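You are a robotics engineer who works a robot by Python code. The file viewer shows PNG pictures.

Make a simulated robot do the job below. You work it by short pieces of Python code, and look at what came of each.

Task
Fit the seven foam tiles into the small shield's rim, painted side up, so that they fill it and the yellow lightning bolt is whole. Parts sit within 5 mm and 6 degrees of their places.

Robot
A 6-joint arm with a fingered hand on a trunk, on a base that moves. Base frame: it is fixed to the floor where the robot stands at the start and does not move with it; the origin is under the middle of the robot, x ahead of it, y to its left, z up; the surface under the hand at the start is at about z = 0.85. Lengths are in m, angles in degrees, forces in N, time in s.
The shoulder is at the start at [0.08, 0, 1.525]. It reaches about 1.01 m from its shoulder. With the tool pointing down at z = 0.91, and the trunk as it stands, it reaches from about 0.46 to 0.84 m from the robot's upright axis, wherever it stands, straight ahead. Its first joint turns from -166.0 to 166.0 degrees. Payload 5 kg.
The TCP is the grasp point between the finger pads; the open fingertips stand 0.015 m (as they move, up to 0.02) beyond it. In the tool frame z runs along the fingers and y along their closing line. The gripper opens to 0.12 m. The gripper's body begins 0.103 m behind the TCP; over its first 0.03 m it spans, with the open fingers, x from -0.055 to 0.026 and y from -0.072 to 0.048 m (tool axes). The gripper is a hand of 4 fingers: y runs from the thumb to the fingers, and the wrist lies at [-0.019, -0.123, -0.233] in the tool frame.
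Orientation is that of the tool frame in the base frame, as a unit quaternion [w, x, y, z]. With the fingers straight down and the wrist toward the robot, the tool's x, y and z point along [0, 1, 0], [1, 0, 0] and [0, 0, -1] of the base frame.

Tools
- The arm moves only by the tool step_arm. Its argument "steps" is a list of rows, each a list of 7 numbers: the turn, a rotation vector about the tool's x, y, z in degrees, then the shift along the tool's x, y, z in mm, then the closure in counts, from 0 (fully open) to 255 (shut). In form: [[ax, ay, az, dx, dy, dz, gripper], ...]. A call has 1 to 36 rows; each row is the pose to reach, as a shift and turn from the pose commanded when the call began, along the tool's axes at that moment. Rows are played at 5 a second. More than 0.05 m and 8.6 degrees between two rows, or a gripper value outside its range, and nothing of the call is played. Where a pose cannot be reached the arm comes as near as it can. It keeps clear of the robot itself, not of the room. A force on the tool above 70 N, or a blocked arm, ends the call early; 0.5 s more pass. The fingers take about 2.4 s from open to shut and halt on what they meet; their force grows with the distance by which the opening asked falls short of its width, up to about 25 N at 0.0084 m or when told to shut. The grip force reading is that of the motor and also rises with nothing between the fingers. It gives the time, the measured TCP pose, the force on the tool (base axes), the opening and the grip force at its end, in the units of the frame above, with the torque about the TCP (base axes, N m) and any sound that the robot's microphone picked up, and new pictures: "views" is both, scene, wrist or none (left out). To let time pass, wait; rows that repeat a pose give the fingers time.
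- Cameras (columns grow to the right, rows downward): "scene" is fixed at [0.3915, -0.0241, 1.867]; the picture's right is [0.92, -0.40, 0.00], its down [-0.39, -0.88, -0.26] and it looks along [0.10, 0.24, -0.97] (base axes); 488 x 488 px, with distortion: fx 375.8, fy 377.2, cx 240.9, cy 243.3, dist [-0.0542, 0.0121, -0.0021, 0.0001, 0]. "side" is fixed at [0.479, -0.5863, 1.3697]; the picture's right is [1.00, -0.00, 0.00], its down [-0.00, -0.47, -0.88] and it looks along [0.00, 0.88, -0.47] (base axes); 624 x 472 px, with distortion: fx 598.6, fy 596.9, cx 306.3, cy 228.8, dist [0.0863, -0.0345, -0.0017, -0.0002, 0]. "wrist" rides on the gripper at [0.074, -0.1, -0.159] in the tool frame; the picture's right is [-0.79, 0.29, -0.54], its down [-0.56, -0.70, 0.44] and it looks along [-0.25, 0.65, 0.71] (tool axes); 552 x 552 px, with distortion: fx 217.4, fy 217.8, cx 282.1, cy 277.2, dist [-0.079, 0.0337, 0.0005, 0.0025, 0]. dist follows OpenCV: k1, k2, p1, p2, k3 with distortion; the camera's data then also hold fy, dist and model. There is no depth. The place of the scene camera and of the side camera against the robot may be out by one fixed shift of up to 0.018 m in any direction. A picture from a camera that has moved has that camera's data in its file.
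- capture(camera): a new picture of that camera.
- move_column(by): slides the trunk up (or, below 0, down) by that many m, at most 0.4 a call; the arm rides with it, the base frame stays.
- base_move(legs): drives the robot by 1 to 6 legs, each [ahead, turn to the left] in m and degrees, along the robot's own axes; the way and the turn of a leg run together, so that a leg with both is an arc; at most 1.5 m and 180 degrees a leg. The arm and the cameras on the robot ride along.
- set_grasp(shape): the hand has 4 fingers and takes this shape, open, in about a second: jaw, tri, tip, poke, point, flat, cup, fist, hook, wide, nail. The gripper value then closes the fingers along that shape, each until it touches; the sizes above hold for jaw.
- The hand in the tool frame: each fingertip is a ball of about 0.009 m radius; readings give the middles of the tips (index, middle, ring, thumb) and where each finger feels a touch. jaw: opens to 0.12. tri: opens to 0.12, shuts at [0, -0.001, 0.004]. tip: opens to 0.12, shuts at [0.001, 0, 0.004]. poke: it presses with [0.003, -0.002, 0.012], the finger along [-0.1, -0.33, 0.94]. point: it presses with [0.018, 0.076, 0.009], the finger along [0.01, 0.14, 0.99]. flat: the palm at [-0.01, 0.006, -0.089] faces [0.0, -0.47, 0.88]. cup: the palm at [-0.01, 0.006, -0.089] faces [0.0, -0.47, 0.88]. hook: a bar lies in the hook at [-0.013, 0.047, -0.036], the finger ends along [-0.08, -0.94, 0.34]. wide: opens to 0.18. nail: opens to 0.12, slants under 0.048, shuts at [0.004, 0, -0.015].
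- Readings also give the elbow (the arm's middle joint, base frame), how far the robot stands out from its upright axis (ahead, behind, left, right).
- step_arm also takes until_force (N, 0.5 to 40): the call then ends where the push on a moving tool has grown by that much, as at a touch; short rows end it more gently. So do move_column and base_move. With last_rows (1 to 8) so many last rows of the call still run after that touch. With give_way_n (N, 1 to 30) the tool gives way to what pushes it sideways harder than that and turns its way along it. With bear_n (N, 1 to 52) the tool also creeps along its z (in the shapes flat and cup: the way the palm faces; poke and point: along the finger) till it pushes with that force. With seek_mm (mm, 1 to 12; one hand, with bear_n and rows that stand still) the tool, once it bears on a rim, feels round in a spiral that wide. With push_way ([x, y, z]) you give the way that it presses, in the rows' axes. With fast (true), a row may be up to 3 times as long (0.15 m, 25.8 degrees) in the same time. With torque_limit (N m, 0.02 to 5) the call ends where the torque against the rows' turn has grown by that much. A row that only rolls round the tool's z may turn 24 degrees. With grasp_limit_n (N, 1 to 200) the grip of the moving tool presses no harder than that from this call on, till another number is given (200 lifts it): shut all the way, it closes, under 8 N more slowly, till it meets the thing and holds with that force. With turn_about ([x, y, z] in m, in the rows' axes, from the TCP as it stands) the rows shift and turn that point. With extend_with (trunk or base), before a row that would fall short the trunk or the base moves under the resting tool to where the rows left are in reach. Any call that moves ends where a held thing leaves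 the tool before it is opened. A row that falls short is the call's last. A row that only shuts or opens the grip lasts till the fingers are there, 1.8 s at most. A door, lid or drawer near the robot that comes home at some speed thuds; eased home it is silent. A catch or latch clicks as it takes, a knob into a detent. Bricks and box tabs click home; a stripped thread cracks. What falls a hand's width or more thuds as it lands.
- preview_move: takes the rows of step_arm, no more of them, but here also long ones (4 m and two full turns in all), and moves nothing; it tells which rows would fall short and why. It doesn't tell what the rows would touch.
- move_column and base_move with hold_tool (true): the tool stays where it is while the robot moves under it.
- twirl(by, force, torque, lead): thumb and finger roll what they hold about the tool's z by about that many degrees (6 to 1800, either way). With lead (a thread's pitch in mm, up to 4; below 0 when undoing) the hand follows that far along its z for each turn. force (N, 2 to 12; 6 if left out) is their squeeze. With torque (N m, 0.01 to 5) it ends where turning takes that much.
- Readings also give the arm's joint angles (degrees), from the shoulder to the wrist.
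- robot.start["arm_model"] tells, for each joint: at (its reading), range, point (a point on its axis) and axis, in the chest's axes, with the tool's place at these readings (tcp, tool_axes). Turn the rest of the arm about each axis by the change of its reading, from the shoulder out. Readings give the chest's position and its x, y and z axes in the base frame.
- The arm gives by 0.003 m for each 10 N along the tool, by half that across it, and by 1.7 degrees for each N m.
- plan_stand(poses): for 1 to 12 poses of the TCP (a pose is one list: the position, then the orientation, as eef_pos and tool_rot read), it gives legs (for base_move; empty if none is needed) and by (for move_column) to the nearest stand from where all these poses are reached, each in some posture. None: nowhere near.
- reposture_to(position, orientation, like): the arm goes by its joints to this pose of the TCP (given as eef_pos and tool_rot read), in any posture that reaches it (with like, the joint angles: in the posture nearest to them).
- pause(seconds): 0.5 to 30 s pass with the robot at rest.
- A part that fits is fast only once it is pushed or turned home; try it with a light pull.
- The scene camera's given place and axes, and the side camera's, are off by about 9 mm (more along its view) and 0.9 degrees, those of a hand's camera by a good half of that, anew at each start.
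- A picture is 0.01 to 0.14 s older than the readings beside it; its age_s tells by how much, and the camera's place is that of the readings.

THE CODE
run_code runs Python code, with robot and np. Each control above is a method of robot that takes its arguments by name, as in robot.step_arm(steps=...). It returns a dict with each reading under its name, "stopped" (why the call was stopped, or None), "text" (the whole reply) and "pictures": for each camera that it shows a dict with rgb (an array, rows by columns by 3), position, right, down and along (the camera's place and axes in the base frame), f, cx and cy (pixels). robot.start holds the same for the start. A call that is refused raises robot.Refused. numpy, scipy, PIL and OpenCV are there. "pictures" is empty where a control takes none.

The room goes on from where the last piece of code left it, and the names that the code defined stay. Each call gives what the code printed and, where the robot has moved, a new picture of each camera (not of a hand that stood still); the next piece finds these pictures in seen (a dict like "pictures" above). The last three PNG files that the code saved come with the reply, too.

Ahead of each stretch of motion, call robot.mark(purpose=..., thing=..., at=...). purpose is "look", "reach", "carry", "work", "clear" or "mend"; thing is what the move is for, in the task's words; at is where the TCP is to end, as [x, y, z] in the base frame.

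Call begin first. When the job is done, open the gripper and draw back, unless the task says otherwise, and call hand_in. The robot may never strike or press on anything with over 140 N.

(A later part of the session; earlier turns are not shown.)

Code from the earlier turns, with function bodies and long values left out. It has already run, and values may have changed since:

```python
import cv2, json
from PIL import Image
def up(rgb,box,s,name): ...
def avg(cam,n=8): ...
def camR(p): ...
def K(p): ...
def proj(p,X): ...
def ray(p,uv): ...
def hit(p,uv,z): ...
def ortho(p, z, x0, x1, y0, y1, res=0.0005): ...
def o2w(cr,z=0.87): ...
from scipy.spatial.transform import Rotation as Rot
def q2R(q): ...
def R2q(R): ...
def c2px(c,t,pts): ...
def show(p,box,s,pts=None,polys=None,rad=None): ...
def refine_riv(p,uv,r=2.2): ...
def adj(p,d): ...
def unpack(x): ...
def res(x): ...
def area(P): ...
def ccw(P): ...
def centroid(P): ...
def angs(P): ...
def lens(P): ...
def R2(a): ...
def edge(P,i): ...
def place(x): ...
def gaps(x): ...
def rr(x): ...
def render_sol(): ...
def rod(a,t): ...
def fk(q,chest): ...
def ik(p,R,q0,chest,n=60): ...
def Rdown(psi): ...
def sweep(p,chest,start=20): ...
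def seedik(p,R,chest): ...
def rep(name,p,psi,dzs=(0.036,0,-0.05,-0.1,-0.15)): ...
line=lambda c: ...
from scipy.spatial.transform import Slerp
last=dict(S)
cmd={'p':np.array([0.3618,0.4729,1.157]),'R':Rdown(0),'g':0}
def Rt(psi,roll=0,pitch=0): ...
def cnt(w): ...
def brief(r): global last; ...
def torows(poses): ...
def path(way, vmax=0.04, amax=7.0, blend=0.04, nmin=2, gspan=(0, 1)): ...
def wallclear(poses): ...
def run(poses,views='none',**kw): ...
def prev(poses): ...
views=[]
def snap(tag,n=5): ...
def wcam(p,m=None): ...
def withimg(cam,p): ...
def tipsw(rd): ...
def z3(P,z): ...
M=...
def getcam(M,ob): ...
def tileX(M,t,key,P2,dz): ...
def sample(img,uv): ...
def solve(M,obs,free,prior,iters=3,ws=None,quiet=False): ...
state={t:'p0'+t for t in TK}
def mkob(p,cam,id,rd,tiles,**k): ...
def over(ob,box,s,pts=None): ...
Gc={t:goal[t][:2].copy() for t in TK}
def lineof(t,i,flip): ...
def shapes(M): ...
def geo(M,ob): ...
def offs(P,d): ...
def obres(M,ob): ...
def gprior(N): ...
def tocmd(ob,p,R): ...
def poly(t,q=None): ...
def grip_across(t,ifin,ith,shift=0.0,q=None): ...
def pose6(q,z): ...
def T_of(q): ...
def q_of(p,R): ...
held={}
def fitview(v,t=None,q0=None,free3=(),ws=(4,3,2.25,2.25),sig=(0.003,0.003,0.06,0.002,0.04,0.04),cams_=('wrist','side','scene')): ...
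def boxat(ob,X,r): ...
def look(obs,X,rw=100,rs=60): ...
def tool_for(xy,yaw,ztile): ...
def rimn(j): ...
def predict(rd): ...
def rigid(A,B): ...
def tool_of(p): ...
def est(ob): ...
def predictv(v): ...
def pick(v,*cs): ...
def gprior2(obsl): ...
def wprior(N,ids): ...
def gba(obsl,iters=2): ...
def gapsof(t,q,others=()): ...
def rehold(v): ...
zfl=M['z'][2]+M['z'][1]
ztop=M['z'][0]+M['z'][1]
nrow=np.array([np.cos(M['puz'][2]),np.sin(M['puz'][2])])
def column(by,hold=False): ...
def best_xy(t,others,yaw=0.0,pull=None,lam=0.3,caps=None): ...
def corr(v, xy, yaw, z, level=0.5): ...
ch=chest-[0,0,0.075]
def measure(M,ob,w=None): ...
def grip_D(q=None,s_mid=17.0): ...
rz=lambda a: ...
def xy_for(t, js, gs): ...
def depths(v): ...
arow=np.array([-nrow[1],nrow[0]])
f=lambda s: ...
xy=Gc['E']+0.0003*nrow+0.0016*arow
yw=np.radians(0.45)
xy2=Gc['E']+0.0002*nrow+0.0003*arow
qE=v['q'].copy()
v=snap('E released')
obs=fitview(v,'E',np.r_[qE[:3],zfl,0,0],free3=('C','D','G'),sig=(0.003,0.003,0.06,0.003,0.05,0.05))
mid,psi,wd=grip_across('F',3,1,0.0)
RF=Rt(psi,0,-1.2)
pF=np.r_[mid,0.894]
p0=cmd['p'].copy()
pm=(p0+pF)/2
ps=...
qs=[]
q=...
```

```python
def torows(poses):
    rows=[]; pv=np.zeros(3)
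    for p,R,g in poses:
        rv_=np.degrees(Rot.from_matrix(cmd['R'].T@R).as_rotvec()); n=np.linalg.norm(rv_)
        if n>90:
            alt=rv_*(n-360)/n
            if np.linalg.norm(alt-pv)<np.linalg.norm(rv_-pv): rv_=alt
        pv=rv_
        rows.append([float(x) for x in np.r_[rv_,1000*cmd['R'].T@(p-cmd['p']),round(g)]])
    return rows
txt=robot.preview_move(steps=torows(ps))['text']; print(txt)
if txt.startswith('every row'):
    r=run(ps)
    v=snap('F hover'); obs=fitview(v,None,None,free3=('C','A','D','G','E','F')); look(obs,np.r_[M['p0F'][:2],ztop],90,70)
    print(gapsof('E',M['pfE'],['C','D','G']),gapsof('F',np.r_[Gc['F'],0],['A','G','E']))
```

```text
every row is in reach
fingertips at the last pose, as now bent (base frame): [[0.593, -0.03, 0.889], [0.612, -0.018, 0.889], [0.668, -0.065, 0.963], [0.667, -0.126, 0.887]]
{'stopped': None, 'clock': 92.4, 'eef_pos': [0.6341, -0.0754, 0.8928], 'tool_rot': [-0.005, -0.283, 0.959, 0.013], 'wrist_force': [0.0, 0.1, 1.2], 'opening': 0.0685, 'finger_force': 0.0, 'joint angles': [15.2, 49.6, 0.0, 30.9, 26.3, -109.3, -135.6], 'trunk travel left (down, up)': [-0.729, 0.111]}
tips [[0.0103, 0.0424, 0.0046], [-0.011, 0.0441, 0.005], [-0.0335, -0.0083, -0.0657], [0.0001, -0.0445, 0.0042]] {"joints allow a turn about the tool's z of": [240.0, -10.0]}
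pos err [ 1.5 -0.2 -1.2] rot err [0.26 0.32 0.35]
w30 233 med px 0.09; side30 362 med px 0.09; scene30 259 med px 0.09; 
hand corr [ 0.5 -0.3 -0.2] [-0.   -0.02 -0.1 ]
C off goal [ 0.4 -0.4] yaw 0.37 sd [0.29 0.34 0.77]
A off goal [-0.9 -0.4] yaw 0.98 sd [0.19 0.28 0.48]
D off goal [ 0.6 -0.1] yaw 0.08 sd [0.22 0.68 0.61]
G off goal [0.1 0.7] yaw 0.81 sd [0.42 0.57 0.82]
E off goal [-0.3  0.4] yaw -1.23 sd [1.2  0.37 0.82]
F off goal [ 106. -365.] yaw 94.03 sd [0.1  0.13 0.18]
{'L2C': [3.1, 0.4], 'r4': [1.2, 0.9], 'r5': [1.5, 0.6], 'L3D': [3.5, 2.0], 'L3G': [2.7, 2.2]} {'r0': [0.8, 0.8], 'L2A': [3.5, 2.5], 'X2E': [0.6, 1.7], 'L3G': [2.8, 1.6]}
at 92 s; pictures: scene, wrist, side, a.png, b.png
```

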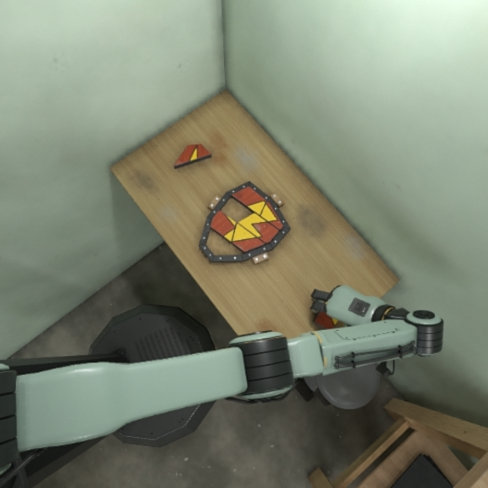

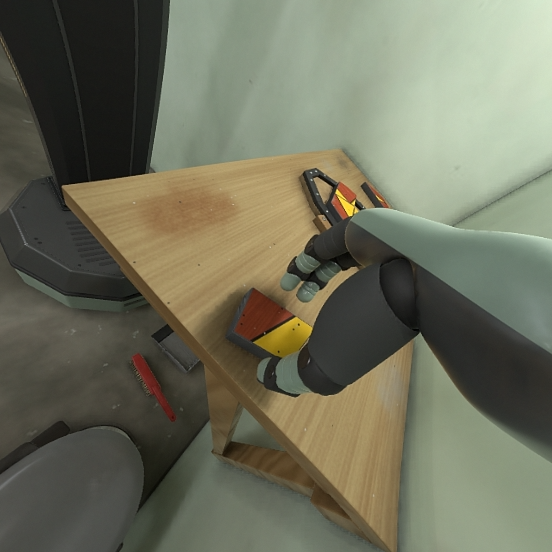

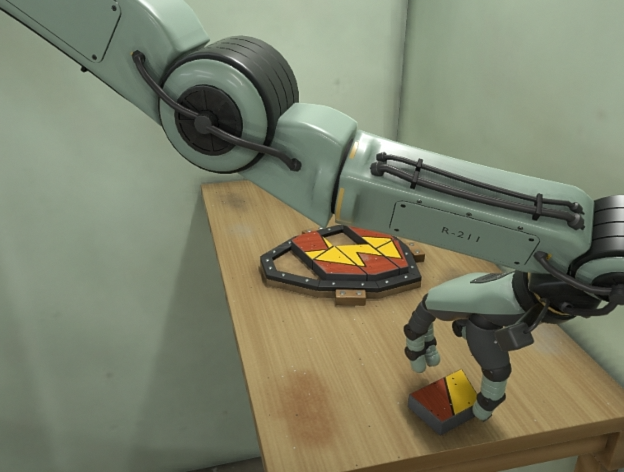

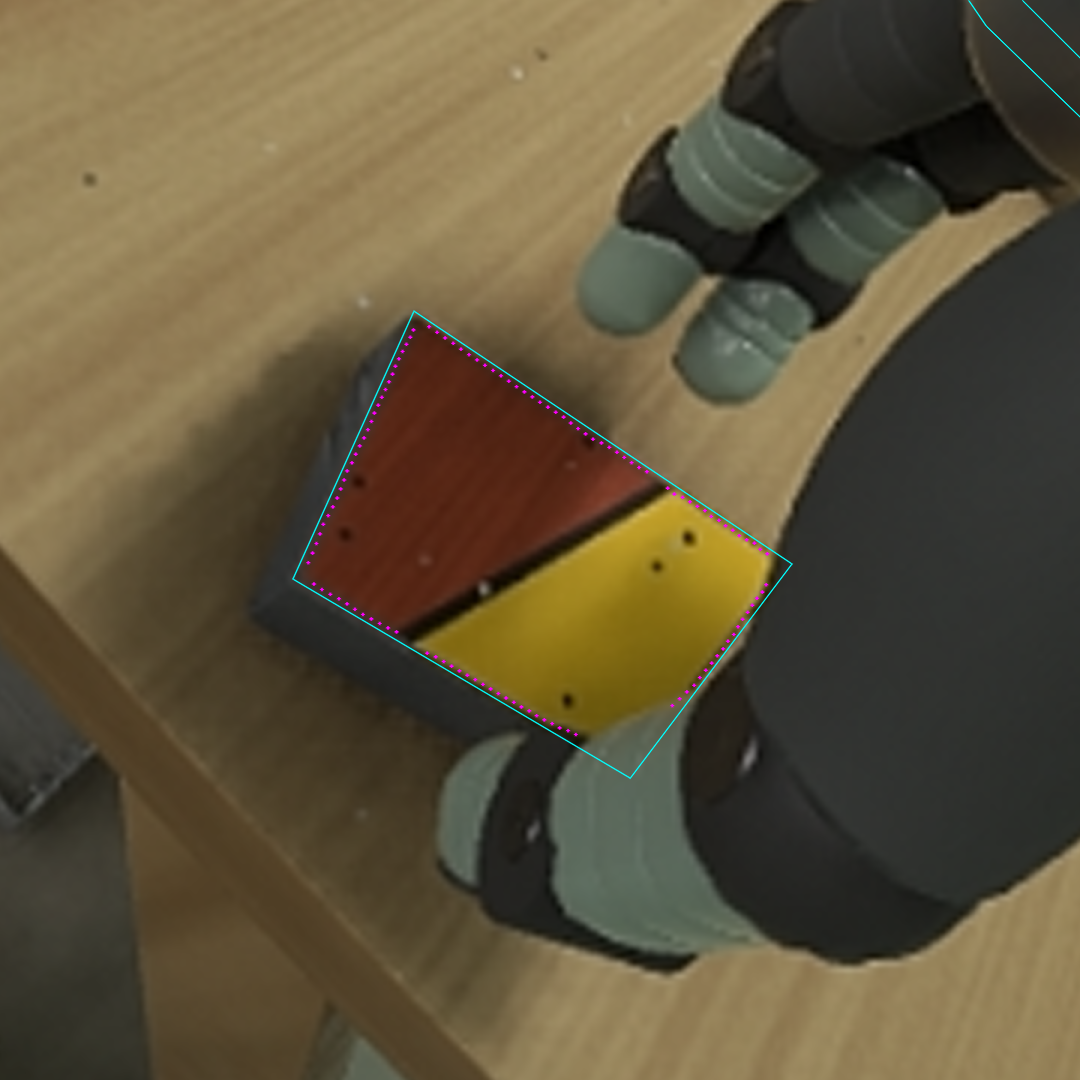

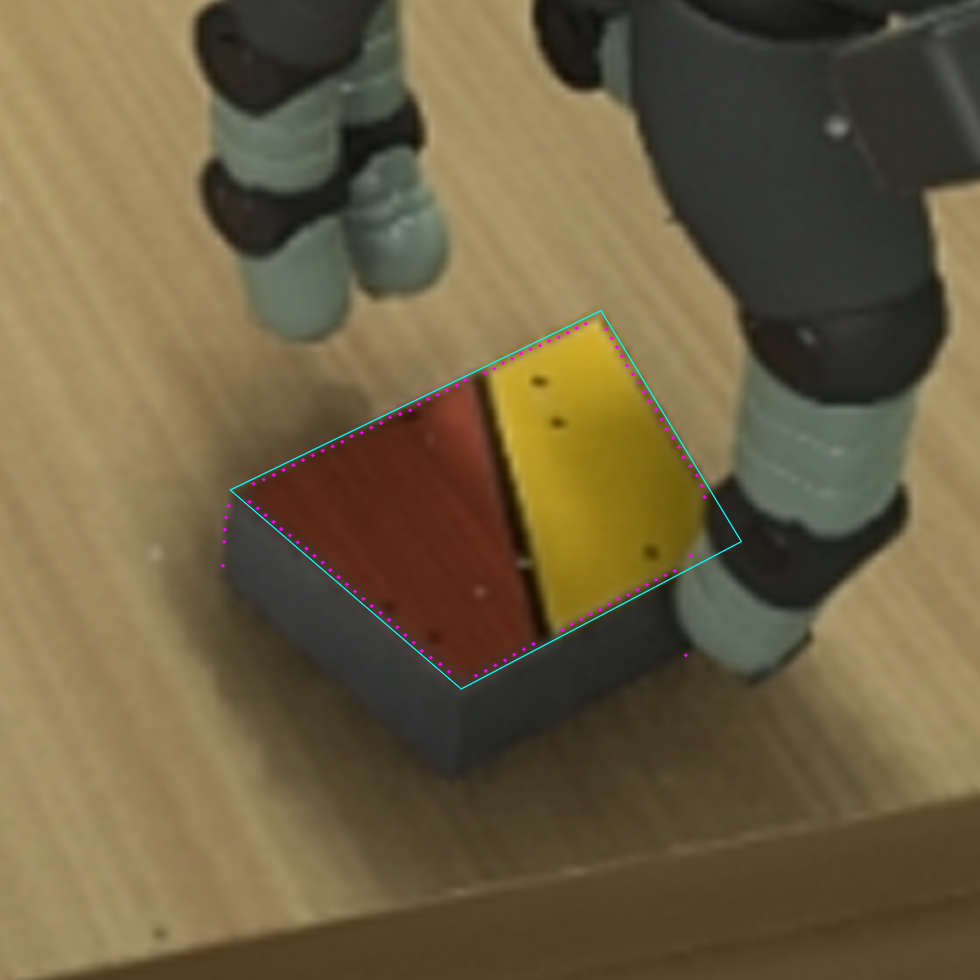

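```python
M['pfE']=[x for x in views if x['tag']=='E released'][0]['q'][:3].copy()
mid,psi,wd=grip_across('F',3,1,0.0); RF=Rt(psi,0,-1.2)
tgt=np.r_[mid,ztop-0.0023]+0.001*RF[:,1]
pt,Rr=tocmd(obs[0],tgt,RF)
r=run(path([(pt+[0,0,0.014],Rr,cnt(0.067)),(pt,Rr,cnt(0.064))],vmax=0.012,blend=0.01))
assert not r['stopped']
v=snap('F at'); obs=fitview(v,None,None,ws=(3,2.25,2.25)); e=est(obs[0])[0]-tgt; print('err',(e*1e3).round(1))
if abs(e[2])>0.0007: pt=pt-[0,0,e[2]]; 
r=run([(pt,Rr,cnt(0.064))]*(1 if abs(e[2])>0.0007 else 0)+[(pt,Rr,255)]*3,grasp_limit_n=5)
v=snap('F gripped'); qq=pose6(M['p0F'],ztop); state.pop('F')
obs=fitview(v,'F',qq,ws=(5,4,3,2.25,2.25),sig=(0.004,0.004,0.1,0.0005,0.008,0.008)); look(obs,np.r_[v['q'][:2],ztop],90,60)
```

```text
width 51.7 finger edge x [-46.5  37.4] thumb edge x [ 35.5 -25.4]
{'stopped': None, 'clock': 93.5, 'eef_pos': [0.6327, -0.0728, 0.8695], 'tool_rot': [-0.004, -0.278, 0.961, 0.008], 'wrist_force': [1.0, -0.2, 0.2], 'opening': 0.0647, 'finger_force': 0.1, 'joint angles': [14.9, 50.6, 0.0, 25.4, 25.5, -104.3, -137.0], 'trunk travel left (down, up)': [-0.729, 0.111]}
tips [[0.0105, 0.041, 0.0052], [-0.0112, 0.0406, 0.0046], [-0.0335, -0.0083, -0.0657], [-0.0001, -0.042, 0.004]] {"joints allow a turn about the tool's z of": [280.0, 0.0]}
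pos err [ 2.3  0.2 -2.6] rot err [0.18 0.29 0.08]
w31 225 med px 0.08; side31 338 med px 0.11; scene31 258 med px 0.09; 
hand corr [ 0.4 -0.3 -0.8] [ 0.02 -0.03 -0.1 ]
err [ 0.  -0.3  0.5]
{'stopped': None, 'clock': 95.3, 'eef_pos': [0.6329, -0.0728, 0.8695], 'tool_rot': [-0.003, -0.277, 0.961, 0.009], 'wrist_force': [0.0, -0.2, 1.0], 'opening': 0.0479, 'finger_force': 4.9, 'joint angles': [14.9, 50.5, 0.0, 25.5, 25.5, -104.4, -137.0], 'trunk travel left (down, up)': [-0.729, 0.111]}
tips [[0.011, 0.0325, 0.0049], [-0.0108, 0.0328, 0.005], [-0.0326, -0.0086, -0.0742], [0.0001, -0.0353, 0.0028]] {'mean force': [-0.13, -0.03, 0.05], 'touch': [[0.0103, 0.0257, 0.0039], [-0.0109, 0.0248, 0.005], None, [-0.0004, -0.0279, 0.0038]], "joints allow a turn about the tool's z of": [280.0, 0.0]}
pos err [ 2.5  0.2 -2.6] rot err [ 0.32  0.21 -0.03]
w32 219 med px 0.08; side32 327 med px 0.09; scene32 255 med px 0.10; 
hand corr [ 0.6 -0.2 -0.7] [ 0.02 -0.05 -0.1 ]
F xy [ 0.631  -0.0749] yaw 94.03 z 0.8721 tilt [0.13 0.17] sd [0.16 0.35 0.22 0.33 0.24 0.26]
 in hand [ 1.4  0.6 -1.9] [  0.5  -0.7 118.2]
 tips in tile frame [[23.7, 23.5, -6.4], [34.2, 4.4, -6.5], [-31.0, -18.1, -5.1]]
at 95 s; pictures: scene, wrist, side, a.png, b.png
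```

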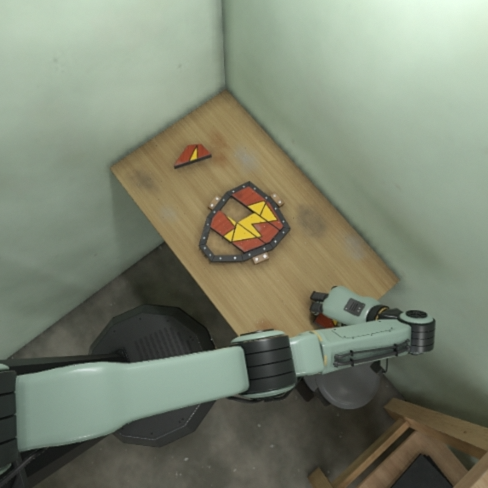

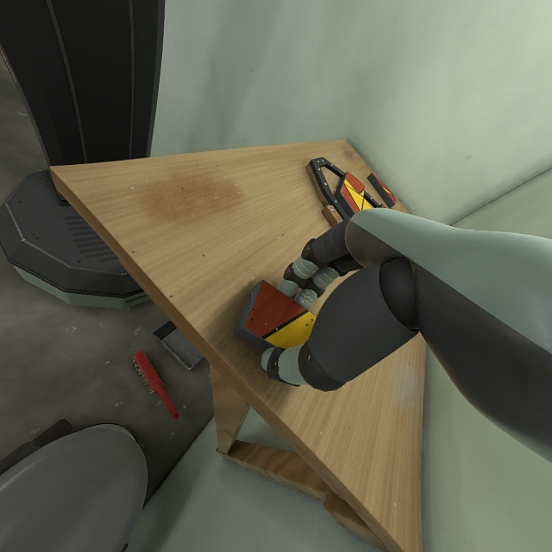

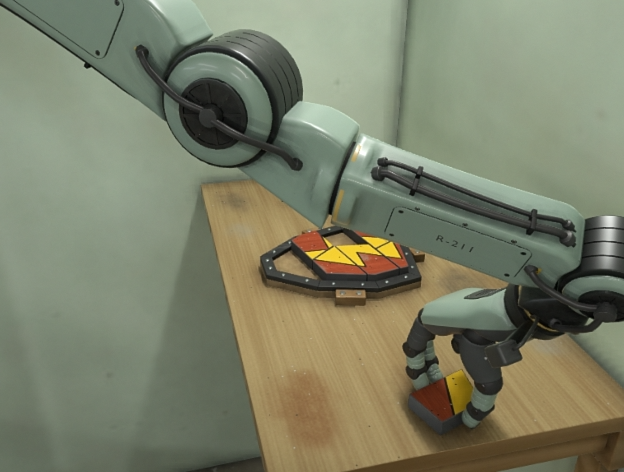

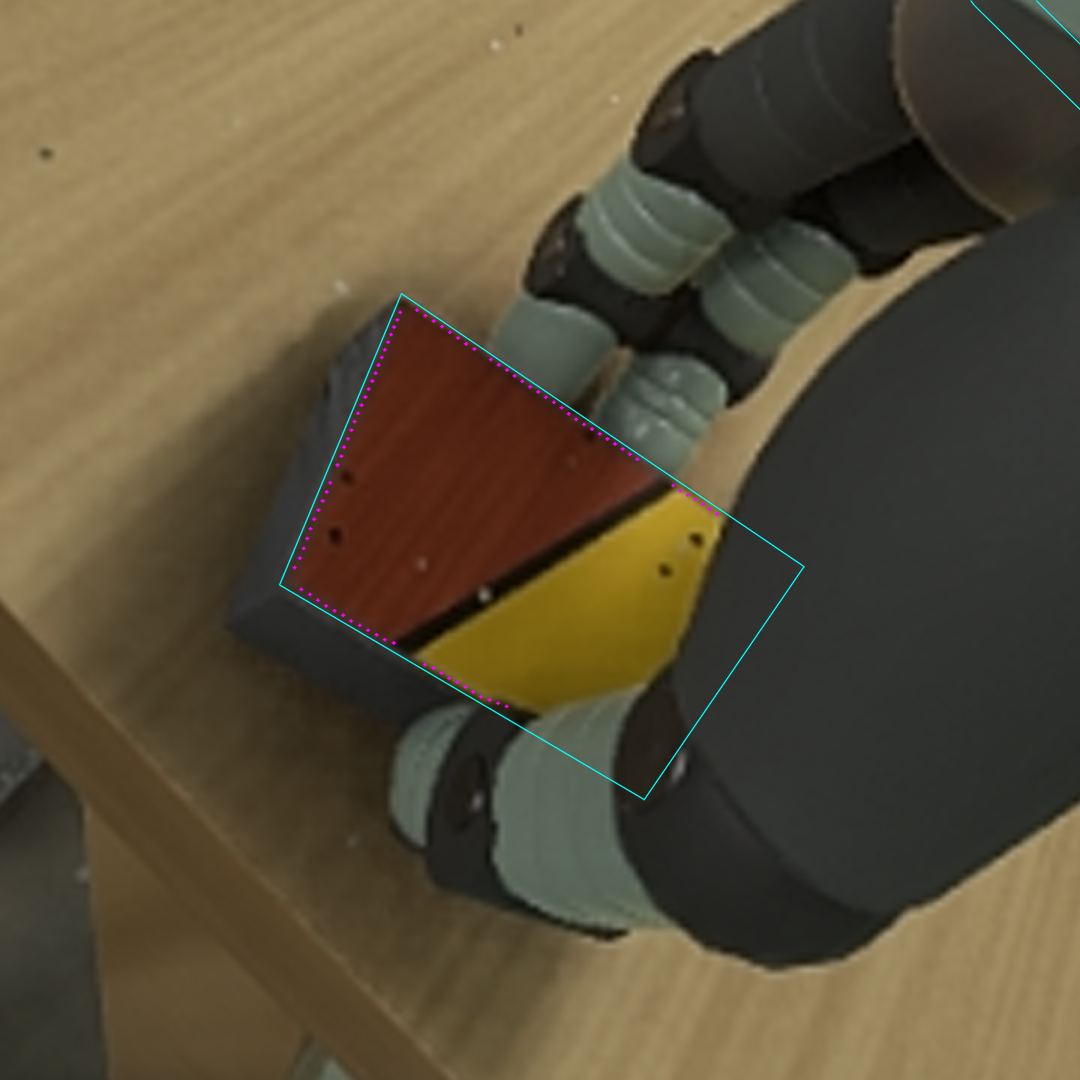

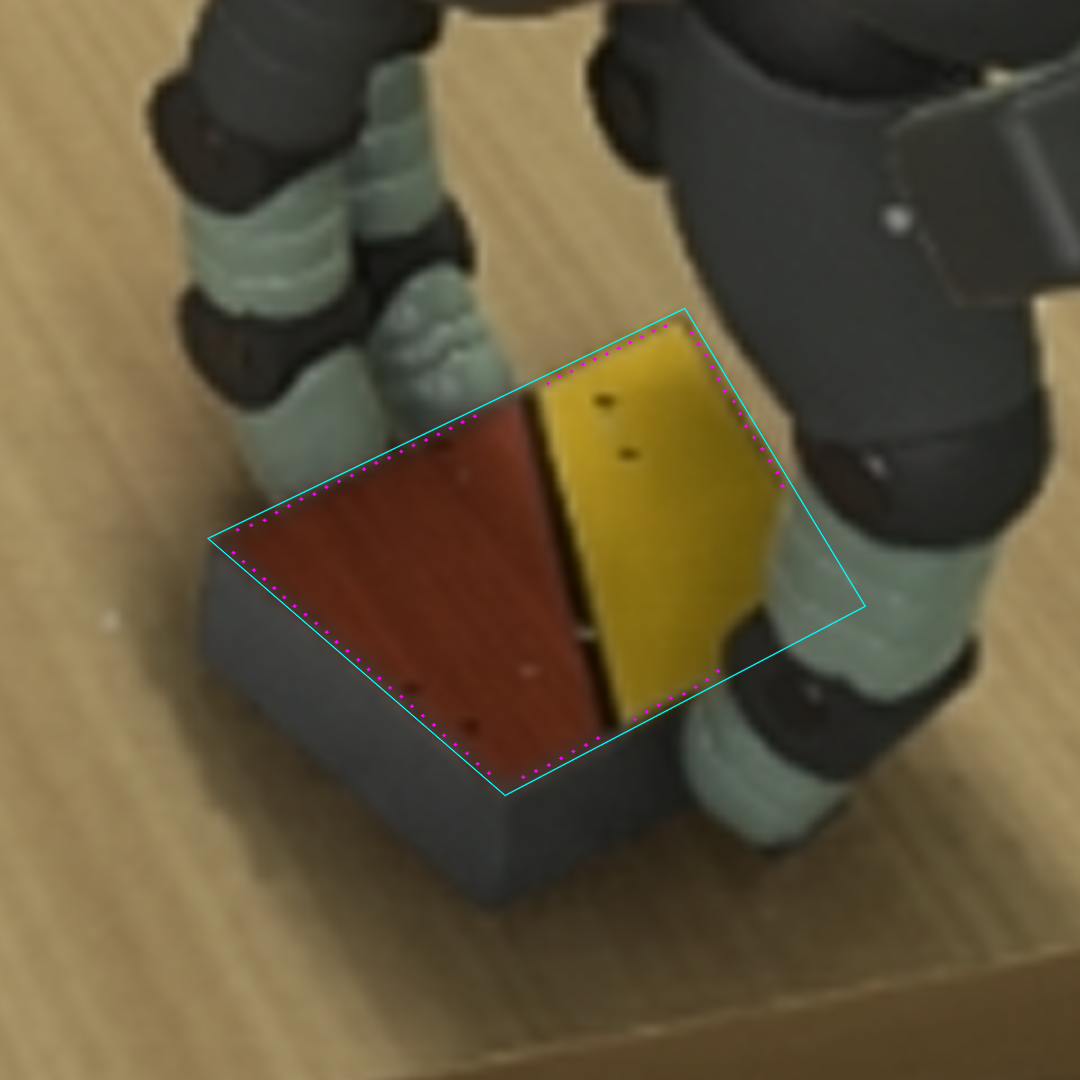

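```python
robot.mark(purpose='carry',thing='foam tile F into the shield rim',at=[float(x) for x in tool_for(Gc['F'],0,0.9)[0]])
p0=cmd['p'].copy(); Rs_=cmd['R'].copy()
ps=path([(p0+[-0.002,0.005,0.012],rz(-3)@Rs_,255),(p0+[-0.035,0.115,0.024],rz(-50)@Rs_,255)],vmax=0.015,amax=6.5,blend=0.012)
txt=robot.preview_move(steps=torows(ps))['text']; print(len(ps),txt)
assert txt.startswith('every row')
r=run(ps)
v=snap('F lifted'); obs=fitview(v,'F',predictv(v),sig=(0.003,0.003,0.06,0.003,0.04,0.04))
```

```text
11 every row is in reach
fingertips at the last pose, as now bent (base frame): [[0.597, 0.076, 0.89], [0.617, 0.069, 0.89], [0.626, 0.023, 0.969], [0.586, 0.008, 0.891]]
{'stopped': None, 'clock': 97.8, 'eef_pos': [0.5972, 0.0415, 0.8956], 'tool_rot': [-0.004, 0.153, 0.988, 0.007], 'wrist_force': [0.1, -0.9, 0.3], 'opening': 0.0479, 'finger_force': 5.4, 'joint angles': [9.6, 18.8, 0.0, 86.1, 37.7, -97.2, -74.3], 'trunk travel left (down, up)': [-0.729, 0.111]}
tips [[0.012, 0.0317, 0.0052], [-0.0108, 0.0328, 0.005], [-0.0328, -0.0052, -0.075], [0.0001, -0.0353, 0.0028]] {'touch': [[0.0111, 0.0247, 0.004], [-0.0109, 0.0254, 0.0056], None, [0.0004, -0.0272, 0.0034]], "joints allow a turn about the tool's z of": [170.0, -40.0]}
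pos err [ 1.8 -0.5 -0.5] rot err [0.19 0.51 0.21]
w33 660 med px 0.10; side33 190 med px 0.11; scene33 263 med px 0.09; 
hand corr [ 0.1 -0.4 -1.1] [-0.1   0.02 -0.06]
F xy [0.5954 0.0415] yaw 43.99 z 0.8976 tilt [0.46 0.89] sd [0.11 0.29 0.22 0.29 0.34 0.29]
 in hand [ 1.4  0.6 -1.7] [  1.1  -0.  118.3]
 tips in tile frame [[22.5, 24.0, -6.8], [34.3, 4.4, -6.3], [-30.9, -18.2, -4.8]]
at 98 s; pictures: scene, wrist, side
```

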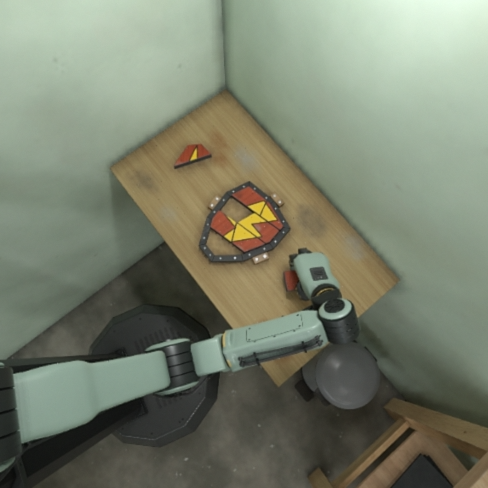

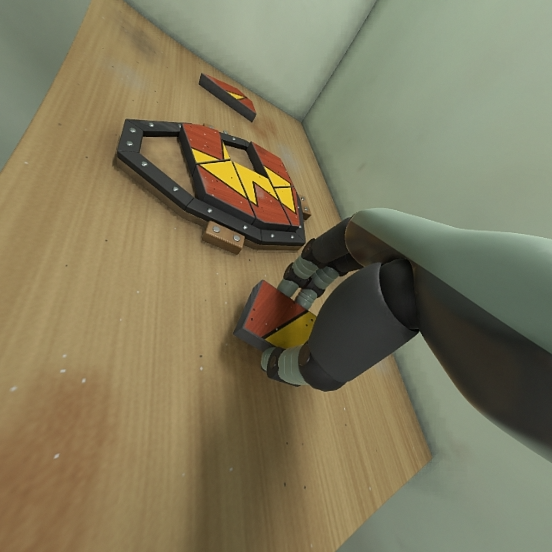

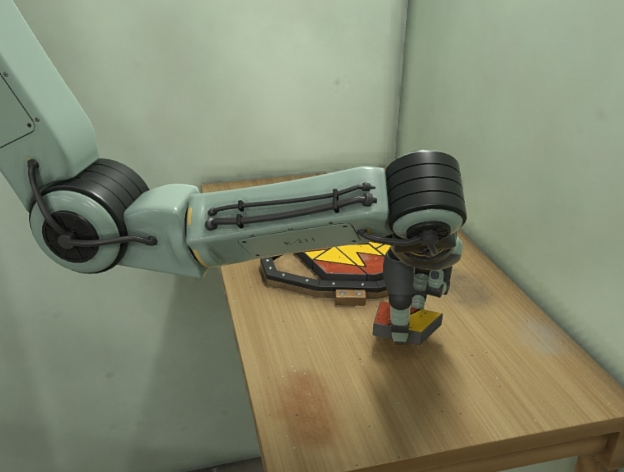

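```python
def inhand_shift(va,vb,t):
    ob=va['obs'][0]; U=proj(getcam(M,ob),geo(M,ob)[t+'t']); 
    f=lambda im:(im[...,1].astype(np.float32)+2)/(im[...,0].astype(np.float32)+2)
    A=va['wrist']['rgb'];B=vb['wrist']['rgb']; x0,y0=(U.min(0)-8).astype(int); x1,y1=(U.max(0)+8).astype(int)
    im=np.hstack([cv2.resize(x[y0:y1,x0:x1],None,fx=8,fy=8,interpolation=cv2.INTER_CUBIC) for x in(A,B)])
    for k in range(2):
        cv2.polylines(im,[(((U-[x0,y0]+0.5)*8-0.5+[k*(x1-x0)*8,0])*16).astype(np.int32)],True,(0,255,255),1,cv2.LINE_AA,4)
    Image.fromarray(im).save('a.png')
inhand_shift(views[-2],views[-1],'F')
```

```text
at 98 s; pictures: a.png
```

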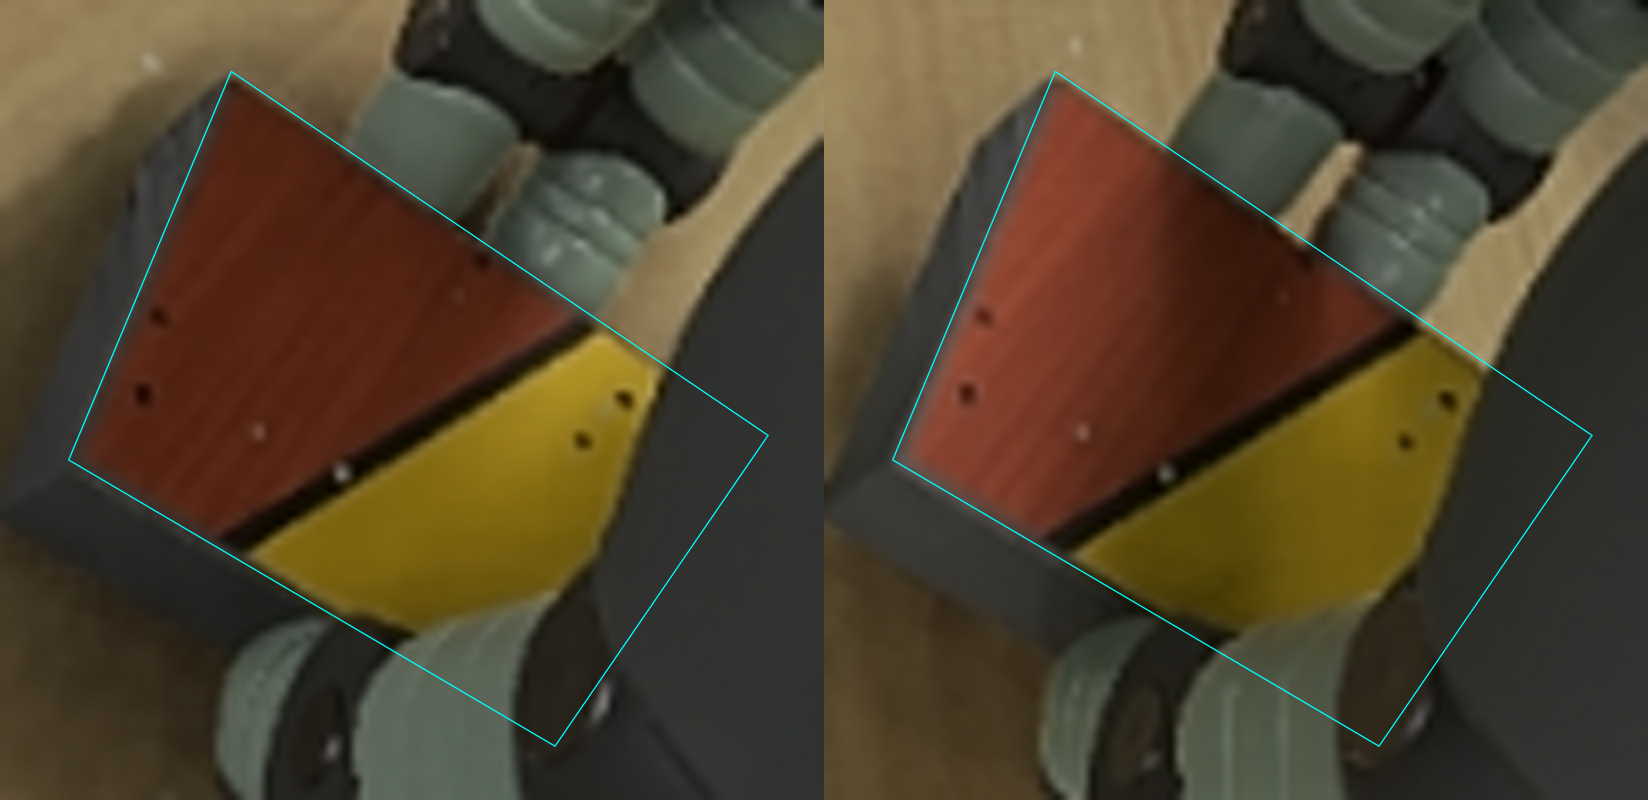

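```python
hp2,hR2=held['p'].copy(),held['R'].copy(); rehold(views[-2]); held['p']=(held['p']+hp2)/2
xyF=Gc['F']-0.0002*nrow+0.0008*arow; yF=np.radians(0.3); print(gapsof('F',np.r_[xyF,yF],['A','G','E']))
pt,Rr=tocmd(obs[0],*tool_for(xyF,yF,0.9075))
p0=cmd['p'].copy(); sl=Slerp([0,1],Rot.from_matrix([cmd['R'],Rr])); f=lambda s:sl(s).as_matrix()
r=run(path([(p0+[-0.012,0.045,0.02],f(0.2),255),(np.r_[pt[:2],p0[2]+0.018],Rr,255),(pt,Rr,255)],vmax=0.022,blend=0.02))
if not r['stopped']:
    v=snap('F over goal'); obs=fitview(v,'F',predictv(v),free3=('A','C','D','G','E'),sig=(0.003,0.003,0.06,0.002,0.008,0.008))
    print('off goal',((v['q'][:2]-Gc['F'])*1e3).round(1),gapsof('F',v['q'],['A','G','E']))
look(obs,np.r_[v['q'][:2],0.885],130,70)
```

```text
{'r0': [-0.1, 0.1], 'L2A': [3.1, 2.4], 'X2E': [2.1, 2.1], 'L3G': [2.7, 2.0]}
{'stopped': None, 'clock': 101.2, 'eef_pos': [0.5243, 0.2912, 0.9048], 'tool_rot': [0.005, 0.512, 0.859, 0.005], 'wrist_force': [-0.4, 0.3, 0.0], 'opening': 0.0479, 'finger_force': 5.1, 'joint angles': [-32.0, 4.9, 0.0, 106.7, -2.3, -73.9, 3.4], 'trunk travel left (down, up)': [-0.729, 0.111]}
tips [[0.012, 0.0317, 0.0052], [-0.0108, 0.0328, 0.005], [-0.0328, -0.0052, -0.075], [0.0001, -0.0353, 0.0028]] {'touch': [[0.0111, 0.0252, 0.0037], [-0.0101, 0.025, 0.0053], None, [0.0007, -0.0277, 0.0036]], "joints allow a turn about the tool's z of": [90.0, -120.0]}
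pos err [ 1.1  0.4 -1. ] rot err [ 0.03 -0.05  0.  ]
w34 828 med px 0.09; side34 330 med px 0.09; scene34 123 med px 0.11; 
hand corr [0.3 0.6 0.3] [-0.08  0.1  -0.02]
F xy [0.523  0.2921] yaw 0.31 z 0.9071 tilt [-0.01  0.04] sd [0.28 0.25 0.55 0.24 0.28 0.37]
 in hand [ 1.4  0.4 -2. ] [  0.7  -0.7 118.2]
 tips in tile frame [[22.7, 24.1, -6.8], [34.4, 4.5, -6.5], [-30.8, -18.0, -5.3]]
A off goal [-0.6 -0.1] yaw 0.53 sd [0.11 0.12 0.16]
C off goal [ 0.1 -0.2] yaw 0.05 sd [0.15 0.13 0.3 ]
D off goal [ 0.6 -0.1] yaw -0.00 sd [0.22 0.68 0.61]
G off goal [-0.1  0.5] yaw 0.59 sd [0.34 0.23 0.75]
E off goal [-0.2  0.7] yaw -1.73 sd [0.37 0.17 0.66]
off goal [-1.8  1.9] {'r0': [-1.9, -1.6], 'L2A': [1.9, 1.7], 'X2E': [1.8, 3.7], 'L3G': [2.8, 2.4]}
at 101 s; pictures: scene, wrist, side, a.png, b.png
```

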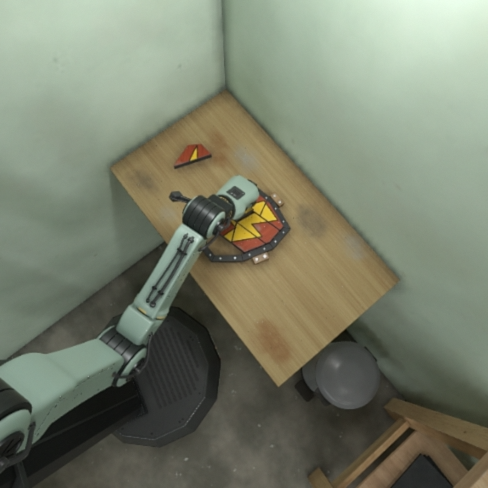

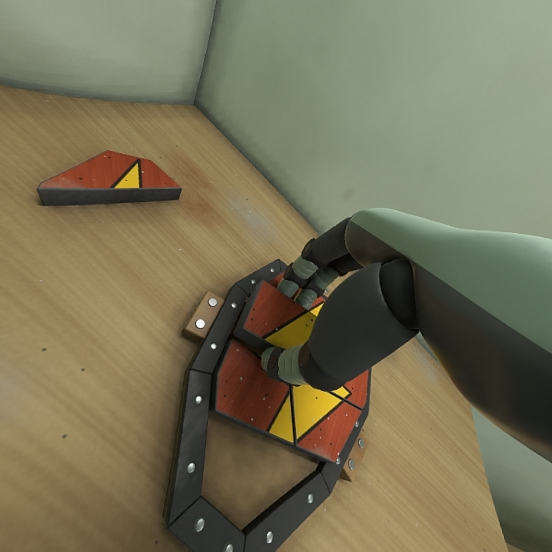

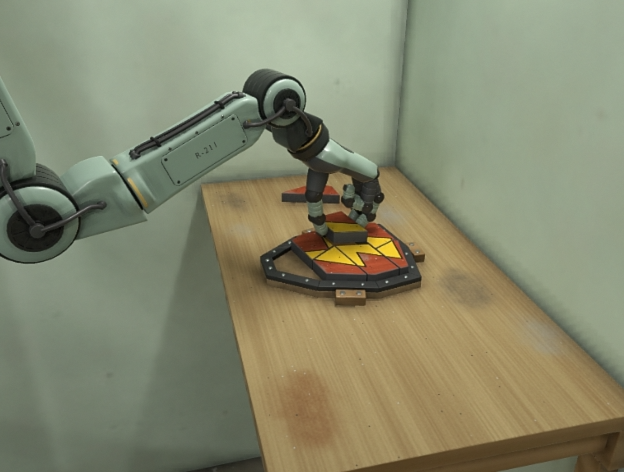

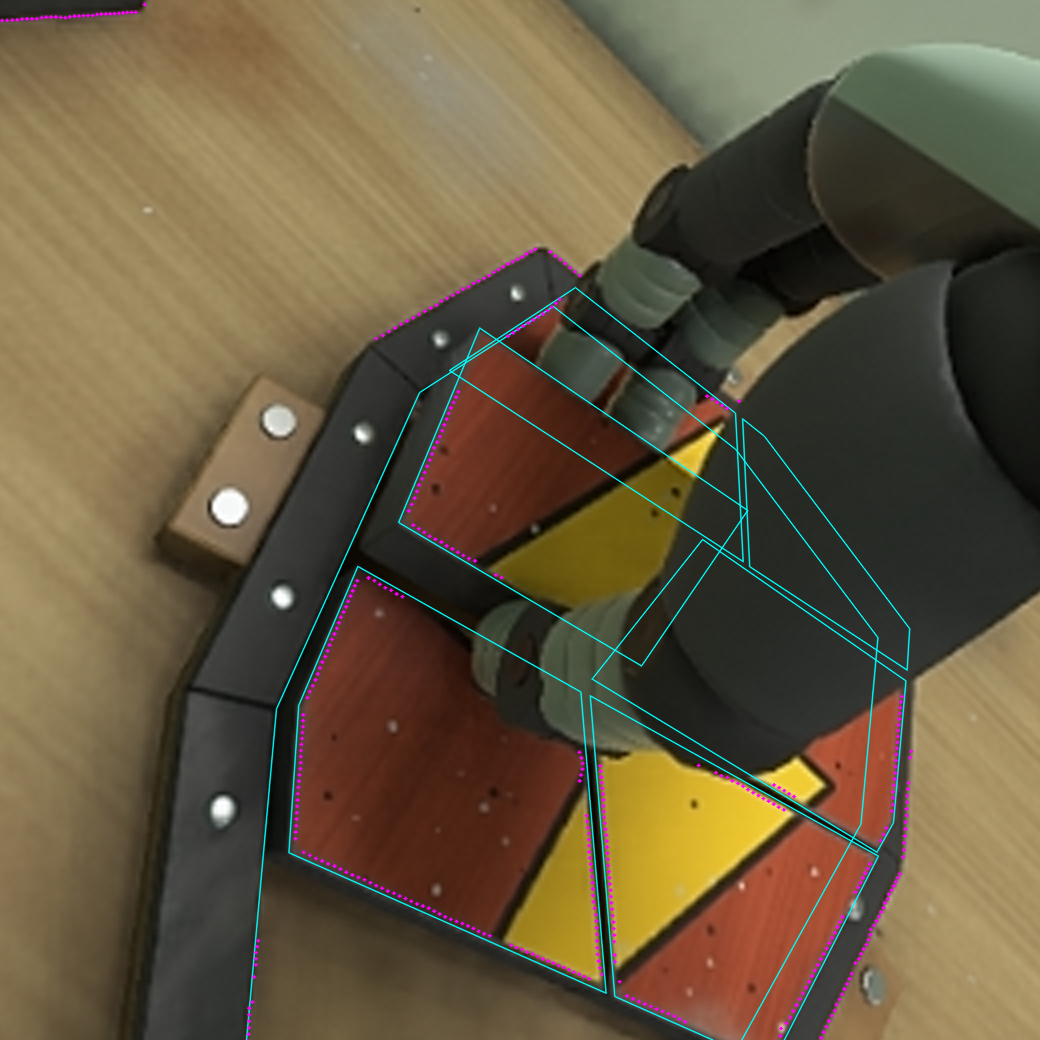

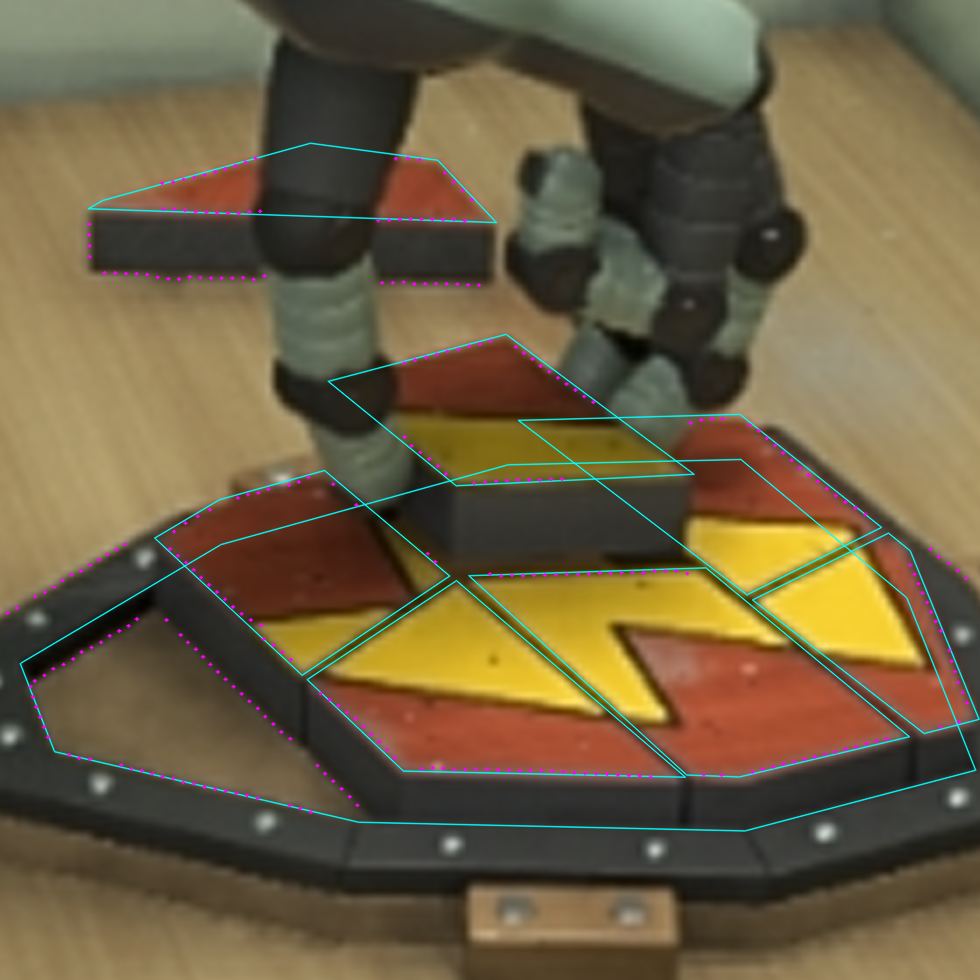

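```python
M['pfE']=[x for x in views if x['tag']=='E released'][0]['q'][:3].copy()
yF=np.radians(0.2)
xa=Gc['F']-0.0003*nrow+0.0010*arow; xb=Gc['F']-0.0002*nrow-0.0018*arow
print(gapsof('F',np.r_[xa,yF],['A','G','E']),gapsof('F',np.r_[xb,yF],['A','G','E']))
r=run([(*corr(v,xa,yF,0.905),255),(*corr(v,xa,yF,0.9025),255),(*corr(v,(xa+xb)/2,yF,0.9012),255),(*corr(v,xb,yF,0.9008),255)],until_force=2.5)
v=snap('F down'); obs=fitview(v,'F',predictv(v),free3=('A',),sig=(0.003,0.003,0.02,0.002,0.006,0.006)); look(obs,np.r_[Gc['F'],0.885],130,70)
print('off goal',((v['q'][:2]-Gc['F'])*1e3).round(1),gapsof('F',v['q'],['A','G','E']))
```

```text
{'r0': [-0.3, -0.1], 'L2A': [2.3, 2.0], 'X2E': [2.2, 2.2], 'L3G': [2.5, 1.9]} {'r0': [2.5, 2.7], 'L2A': [2.4, 2.1], 'X2E': [-0.3, -0.4], 'L3G': [2.4, 1.8]}
{'stopped': None, 'clock': 102.4, 'eef_pos': [0.5271, 0.2869, 0.8993], 'tool_rot': [0.005, 0.512, 0.859, 0.005], 'wrist_force': [-0.4, 0.9, -0.5], 'opening': 0.0479, 'finger_force': 5.0, 'joint angles': [-31.3, 4.8, 0.0, 105.8, -1.8, -72.9, 2.7], 'trunk travel left (down, up)': [-0.729, 0.111]}
tips [[0.012, 0.0317, 0.0052], [-0.0108, 0.0328, 0.005], [-0.0328, -0.0052, -0.075], [0.0001, -0.0353, 0.0028]] {'touch': [[0.0109, 0.0249, 0.0039], [-0.0107, 0.0249, 0.0045], None, [-0.0005, -0.0282, 0.0042]], "joints allow a turn about the tool's z of": [100.0, -120.0]}
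pos err [ 1.4 -0.4 -0.3] rot err [ 0.02 -0.03  0.11]
w35 901 med px 0.08; side35 302 med px 0.09; scene35 113 med px 0.12; 
hand corr [ 1.1 -0.3 -0.5] [-0.07  0.08 -0.06]
F xy [0.5261 0.2889] yaw 0.31 z 0.9016 tilt [0.12 0.25] sd [0.26 0.21 0.47 0.22 0.24 0.31]
 in hand [ 1.5  0.3 -2.1] [  0.9  -0.6 118.2]
 tips in tile frame [[22.8, 24.1, -6.9], [34.5, 4.6, -6.5], [-30.7, -18.0, -5.4]]
A off goal [-0.5 -0.1] yaw 0.55 sd [0.08 0.1  0.15]
off goal [ 1.3 -1.3] {'r0': [2.5, 2.8], 'L2A': [3.1, 2.8], 'X2E': [-0.1, -0.0], 'L3G': [1.6, 1.2]}
at 102 s; pictures: scene, wrist, side, a.png, b.png
```

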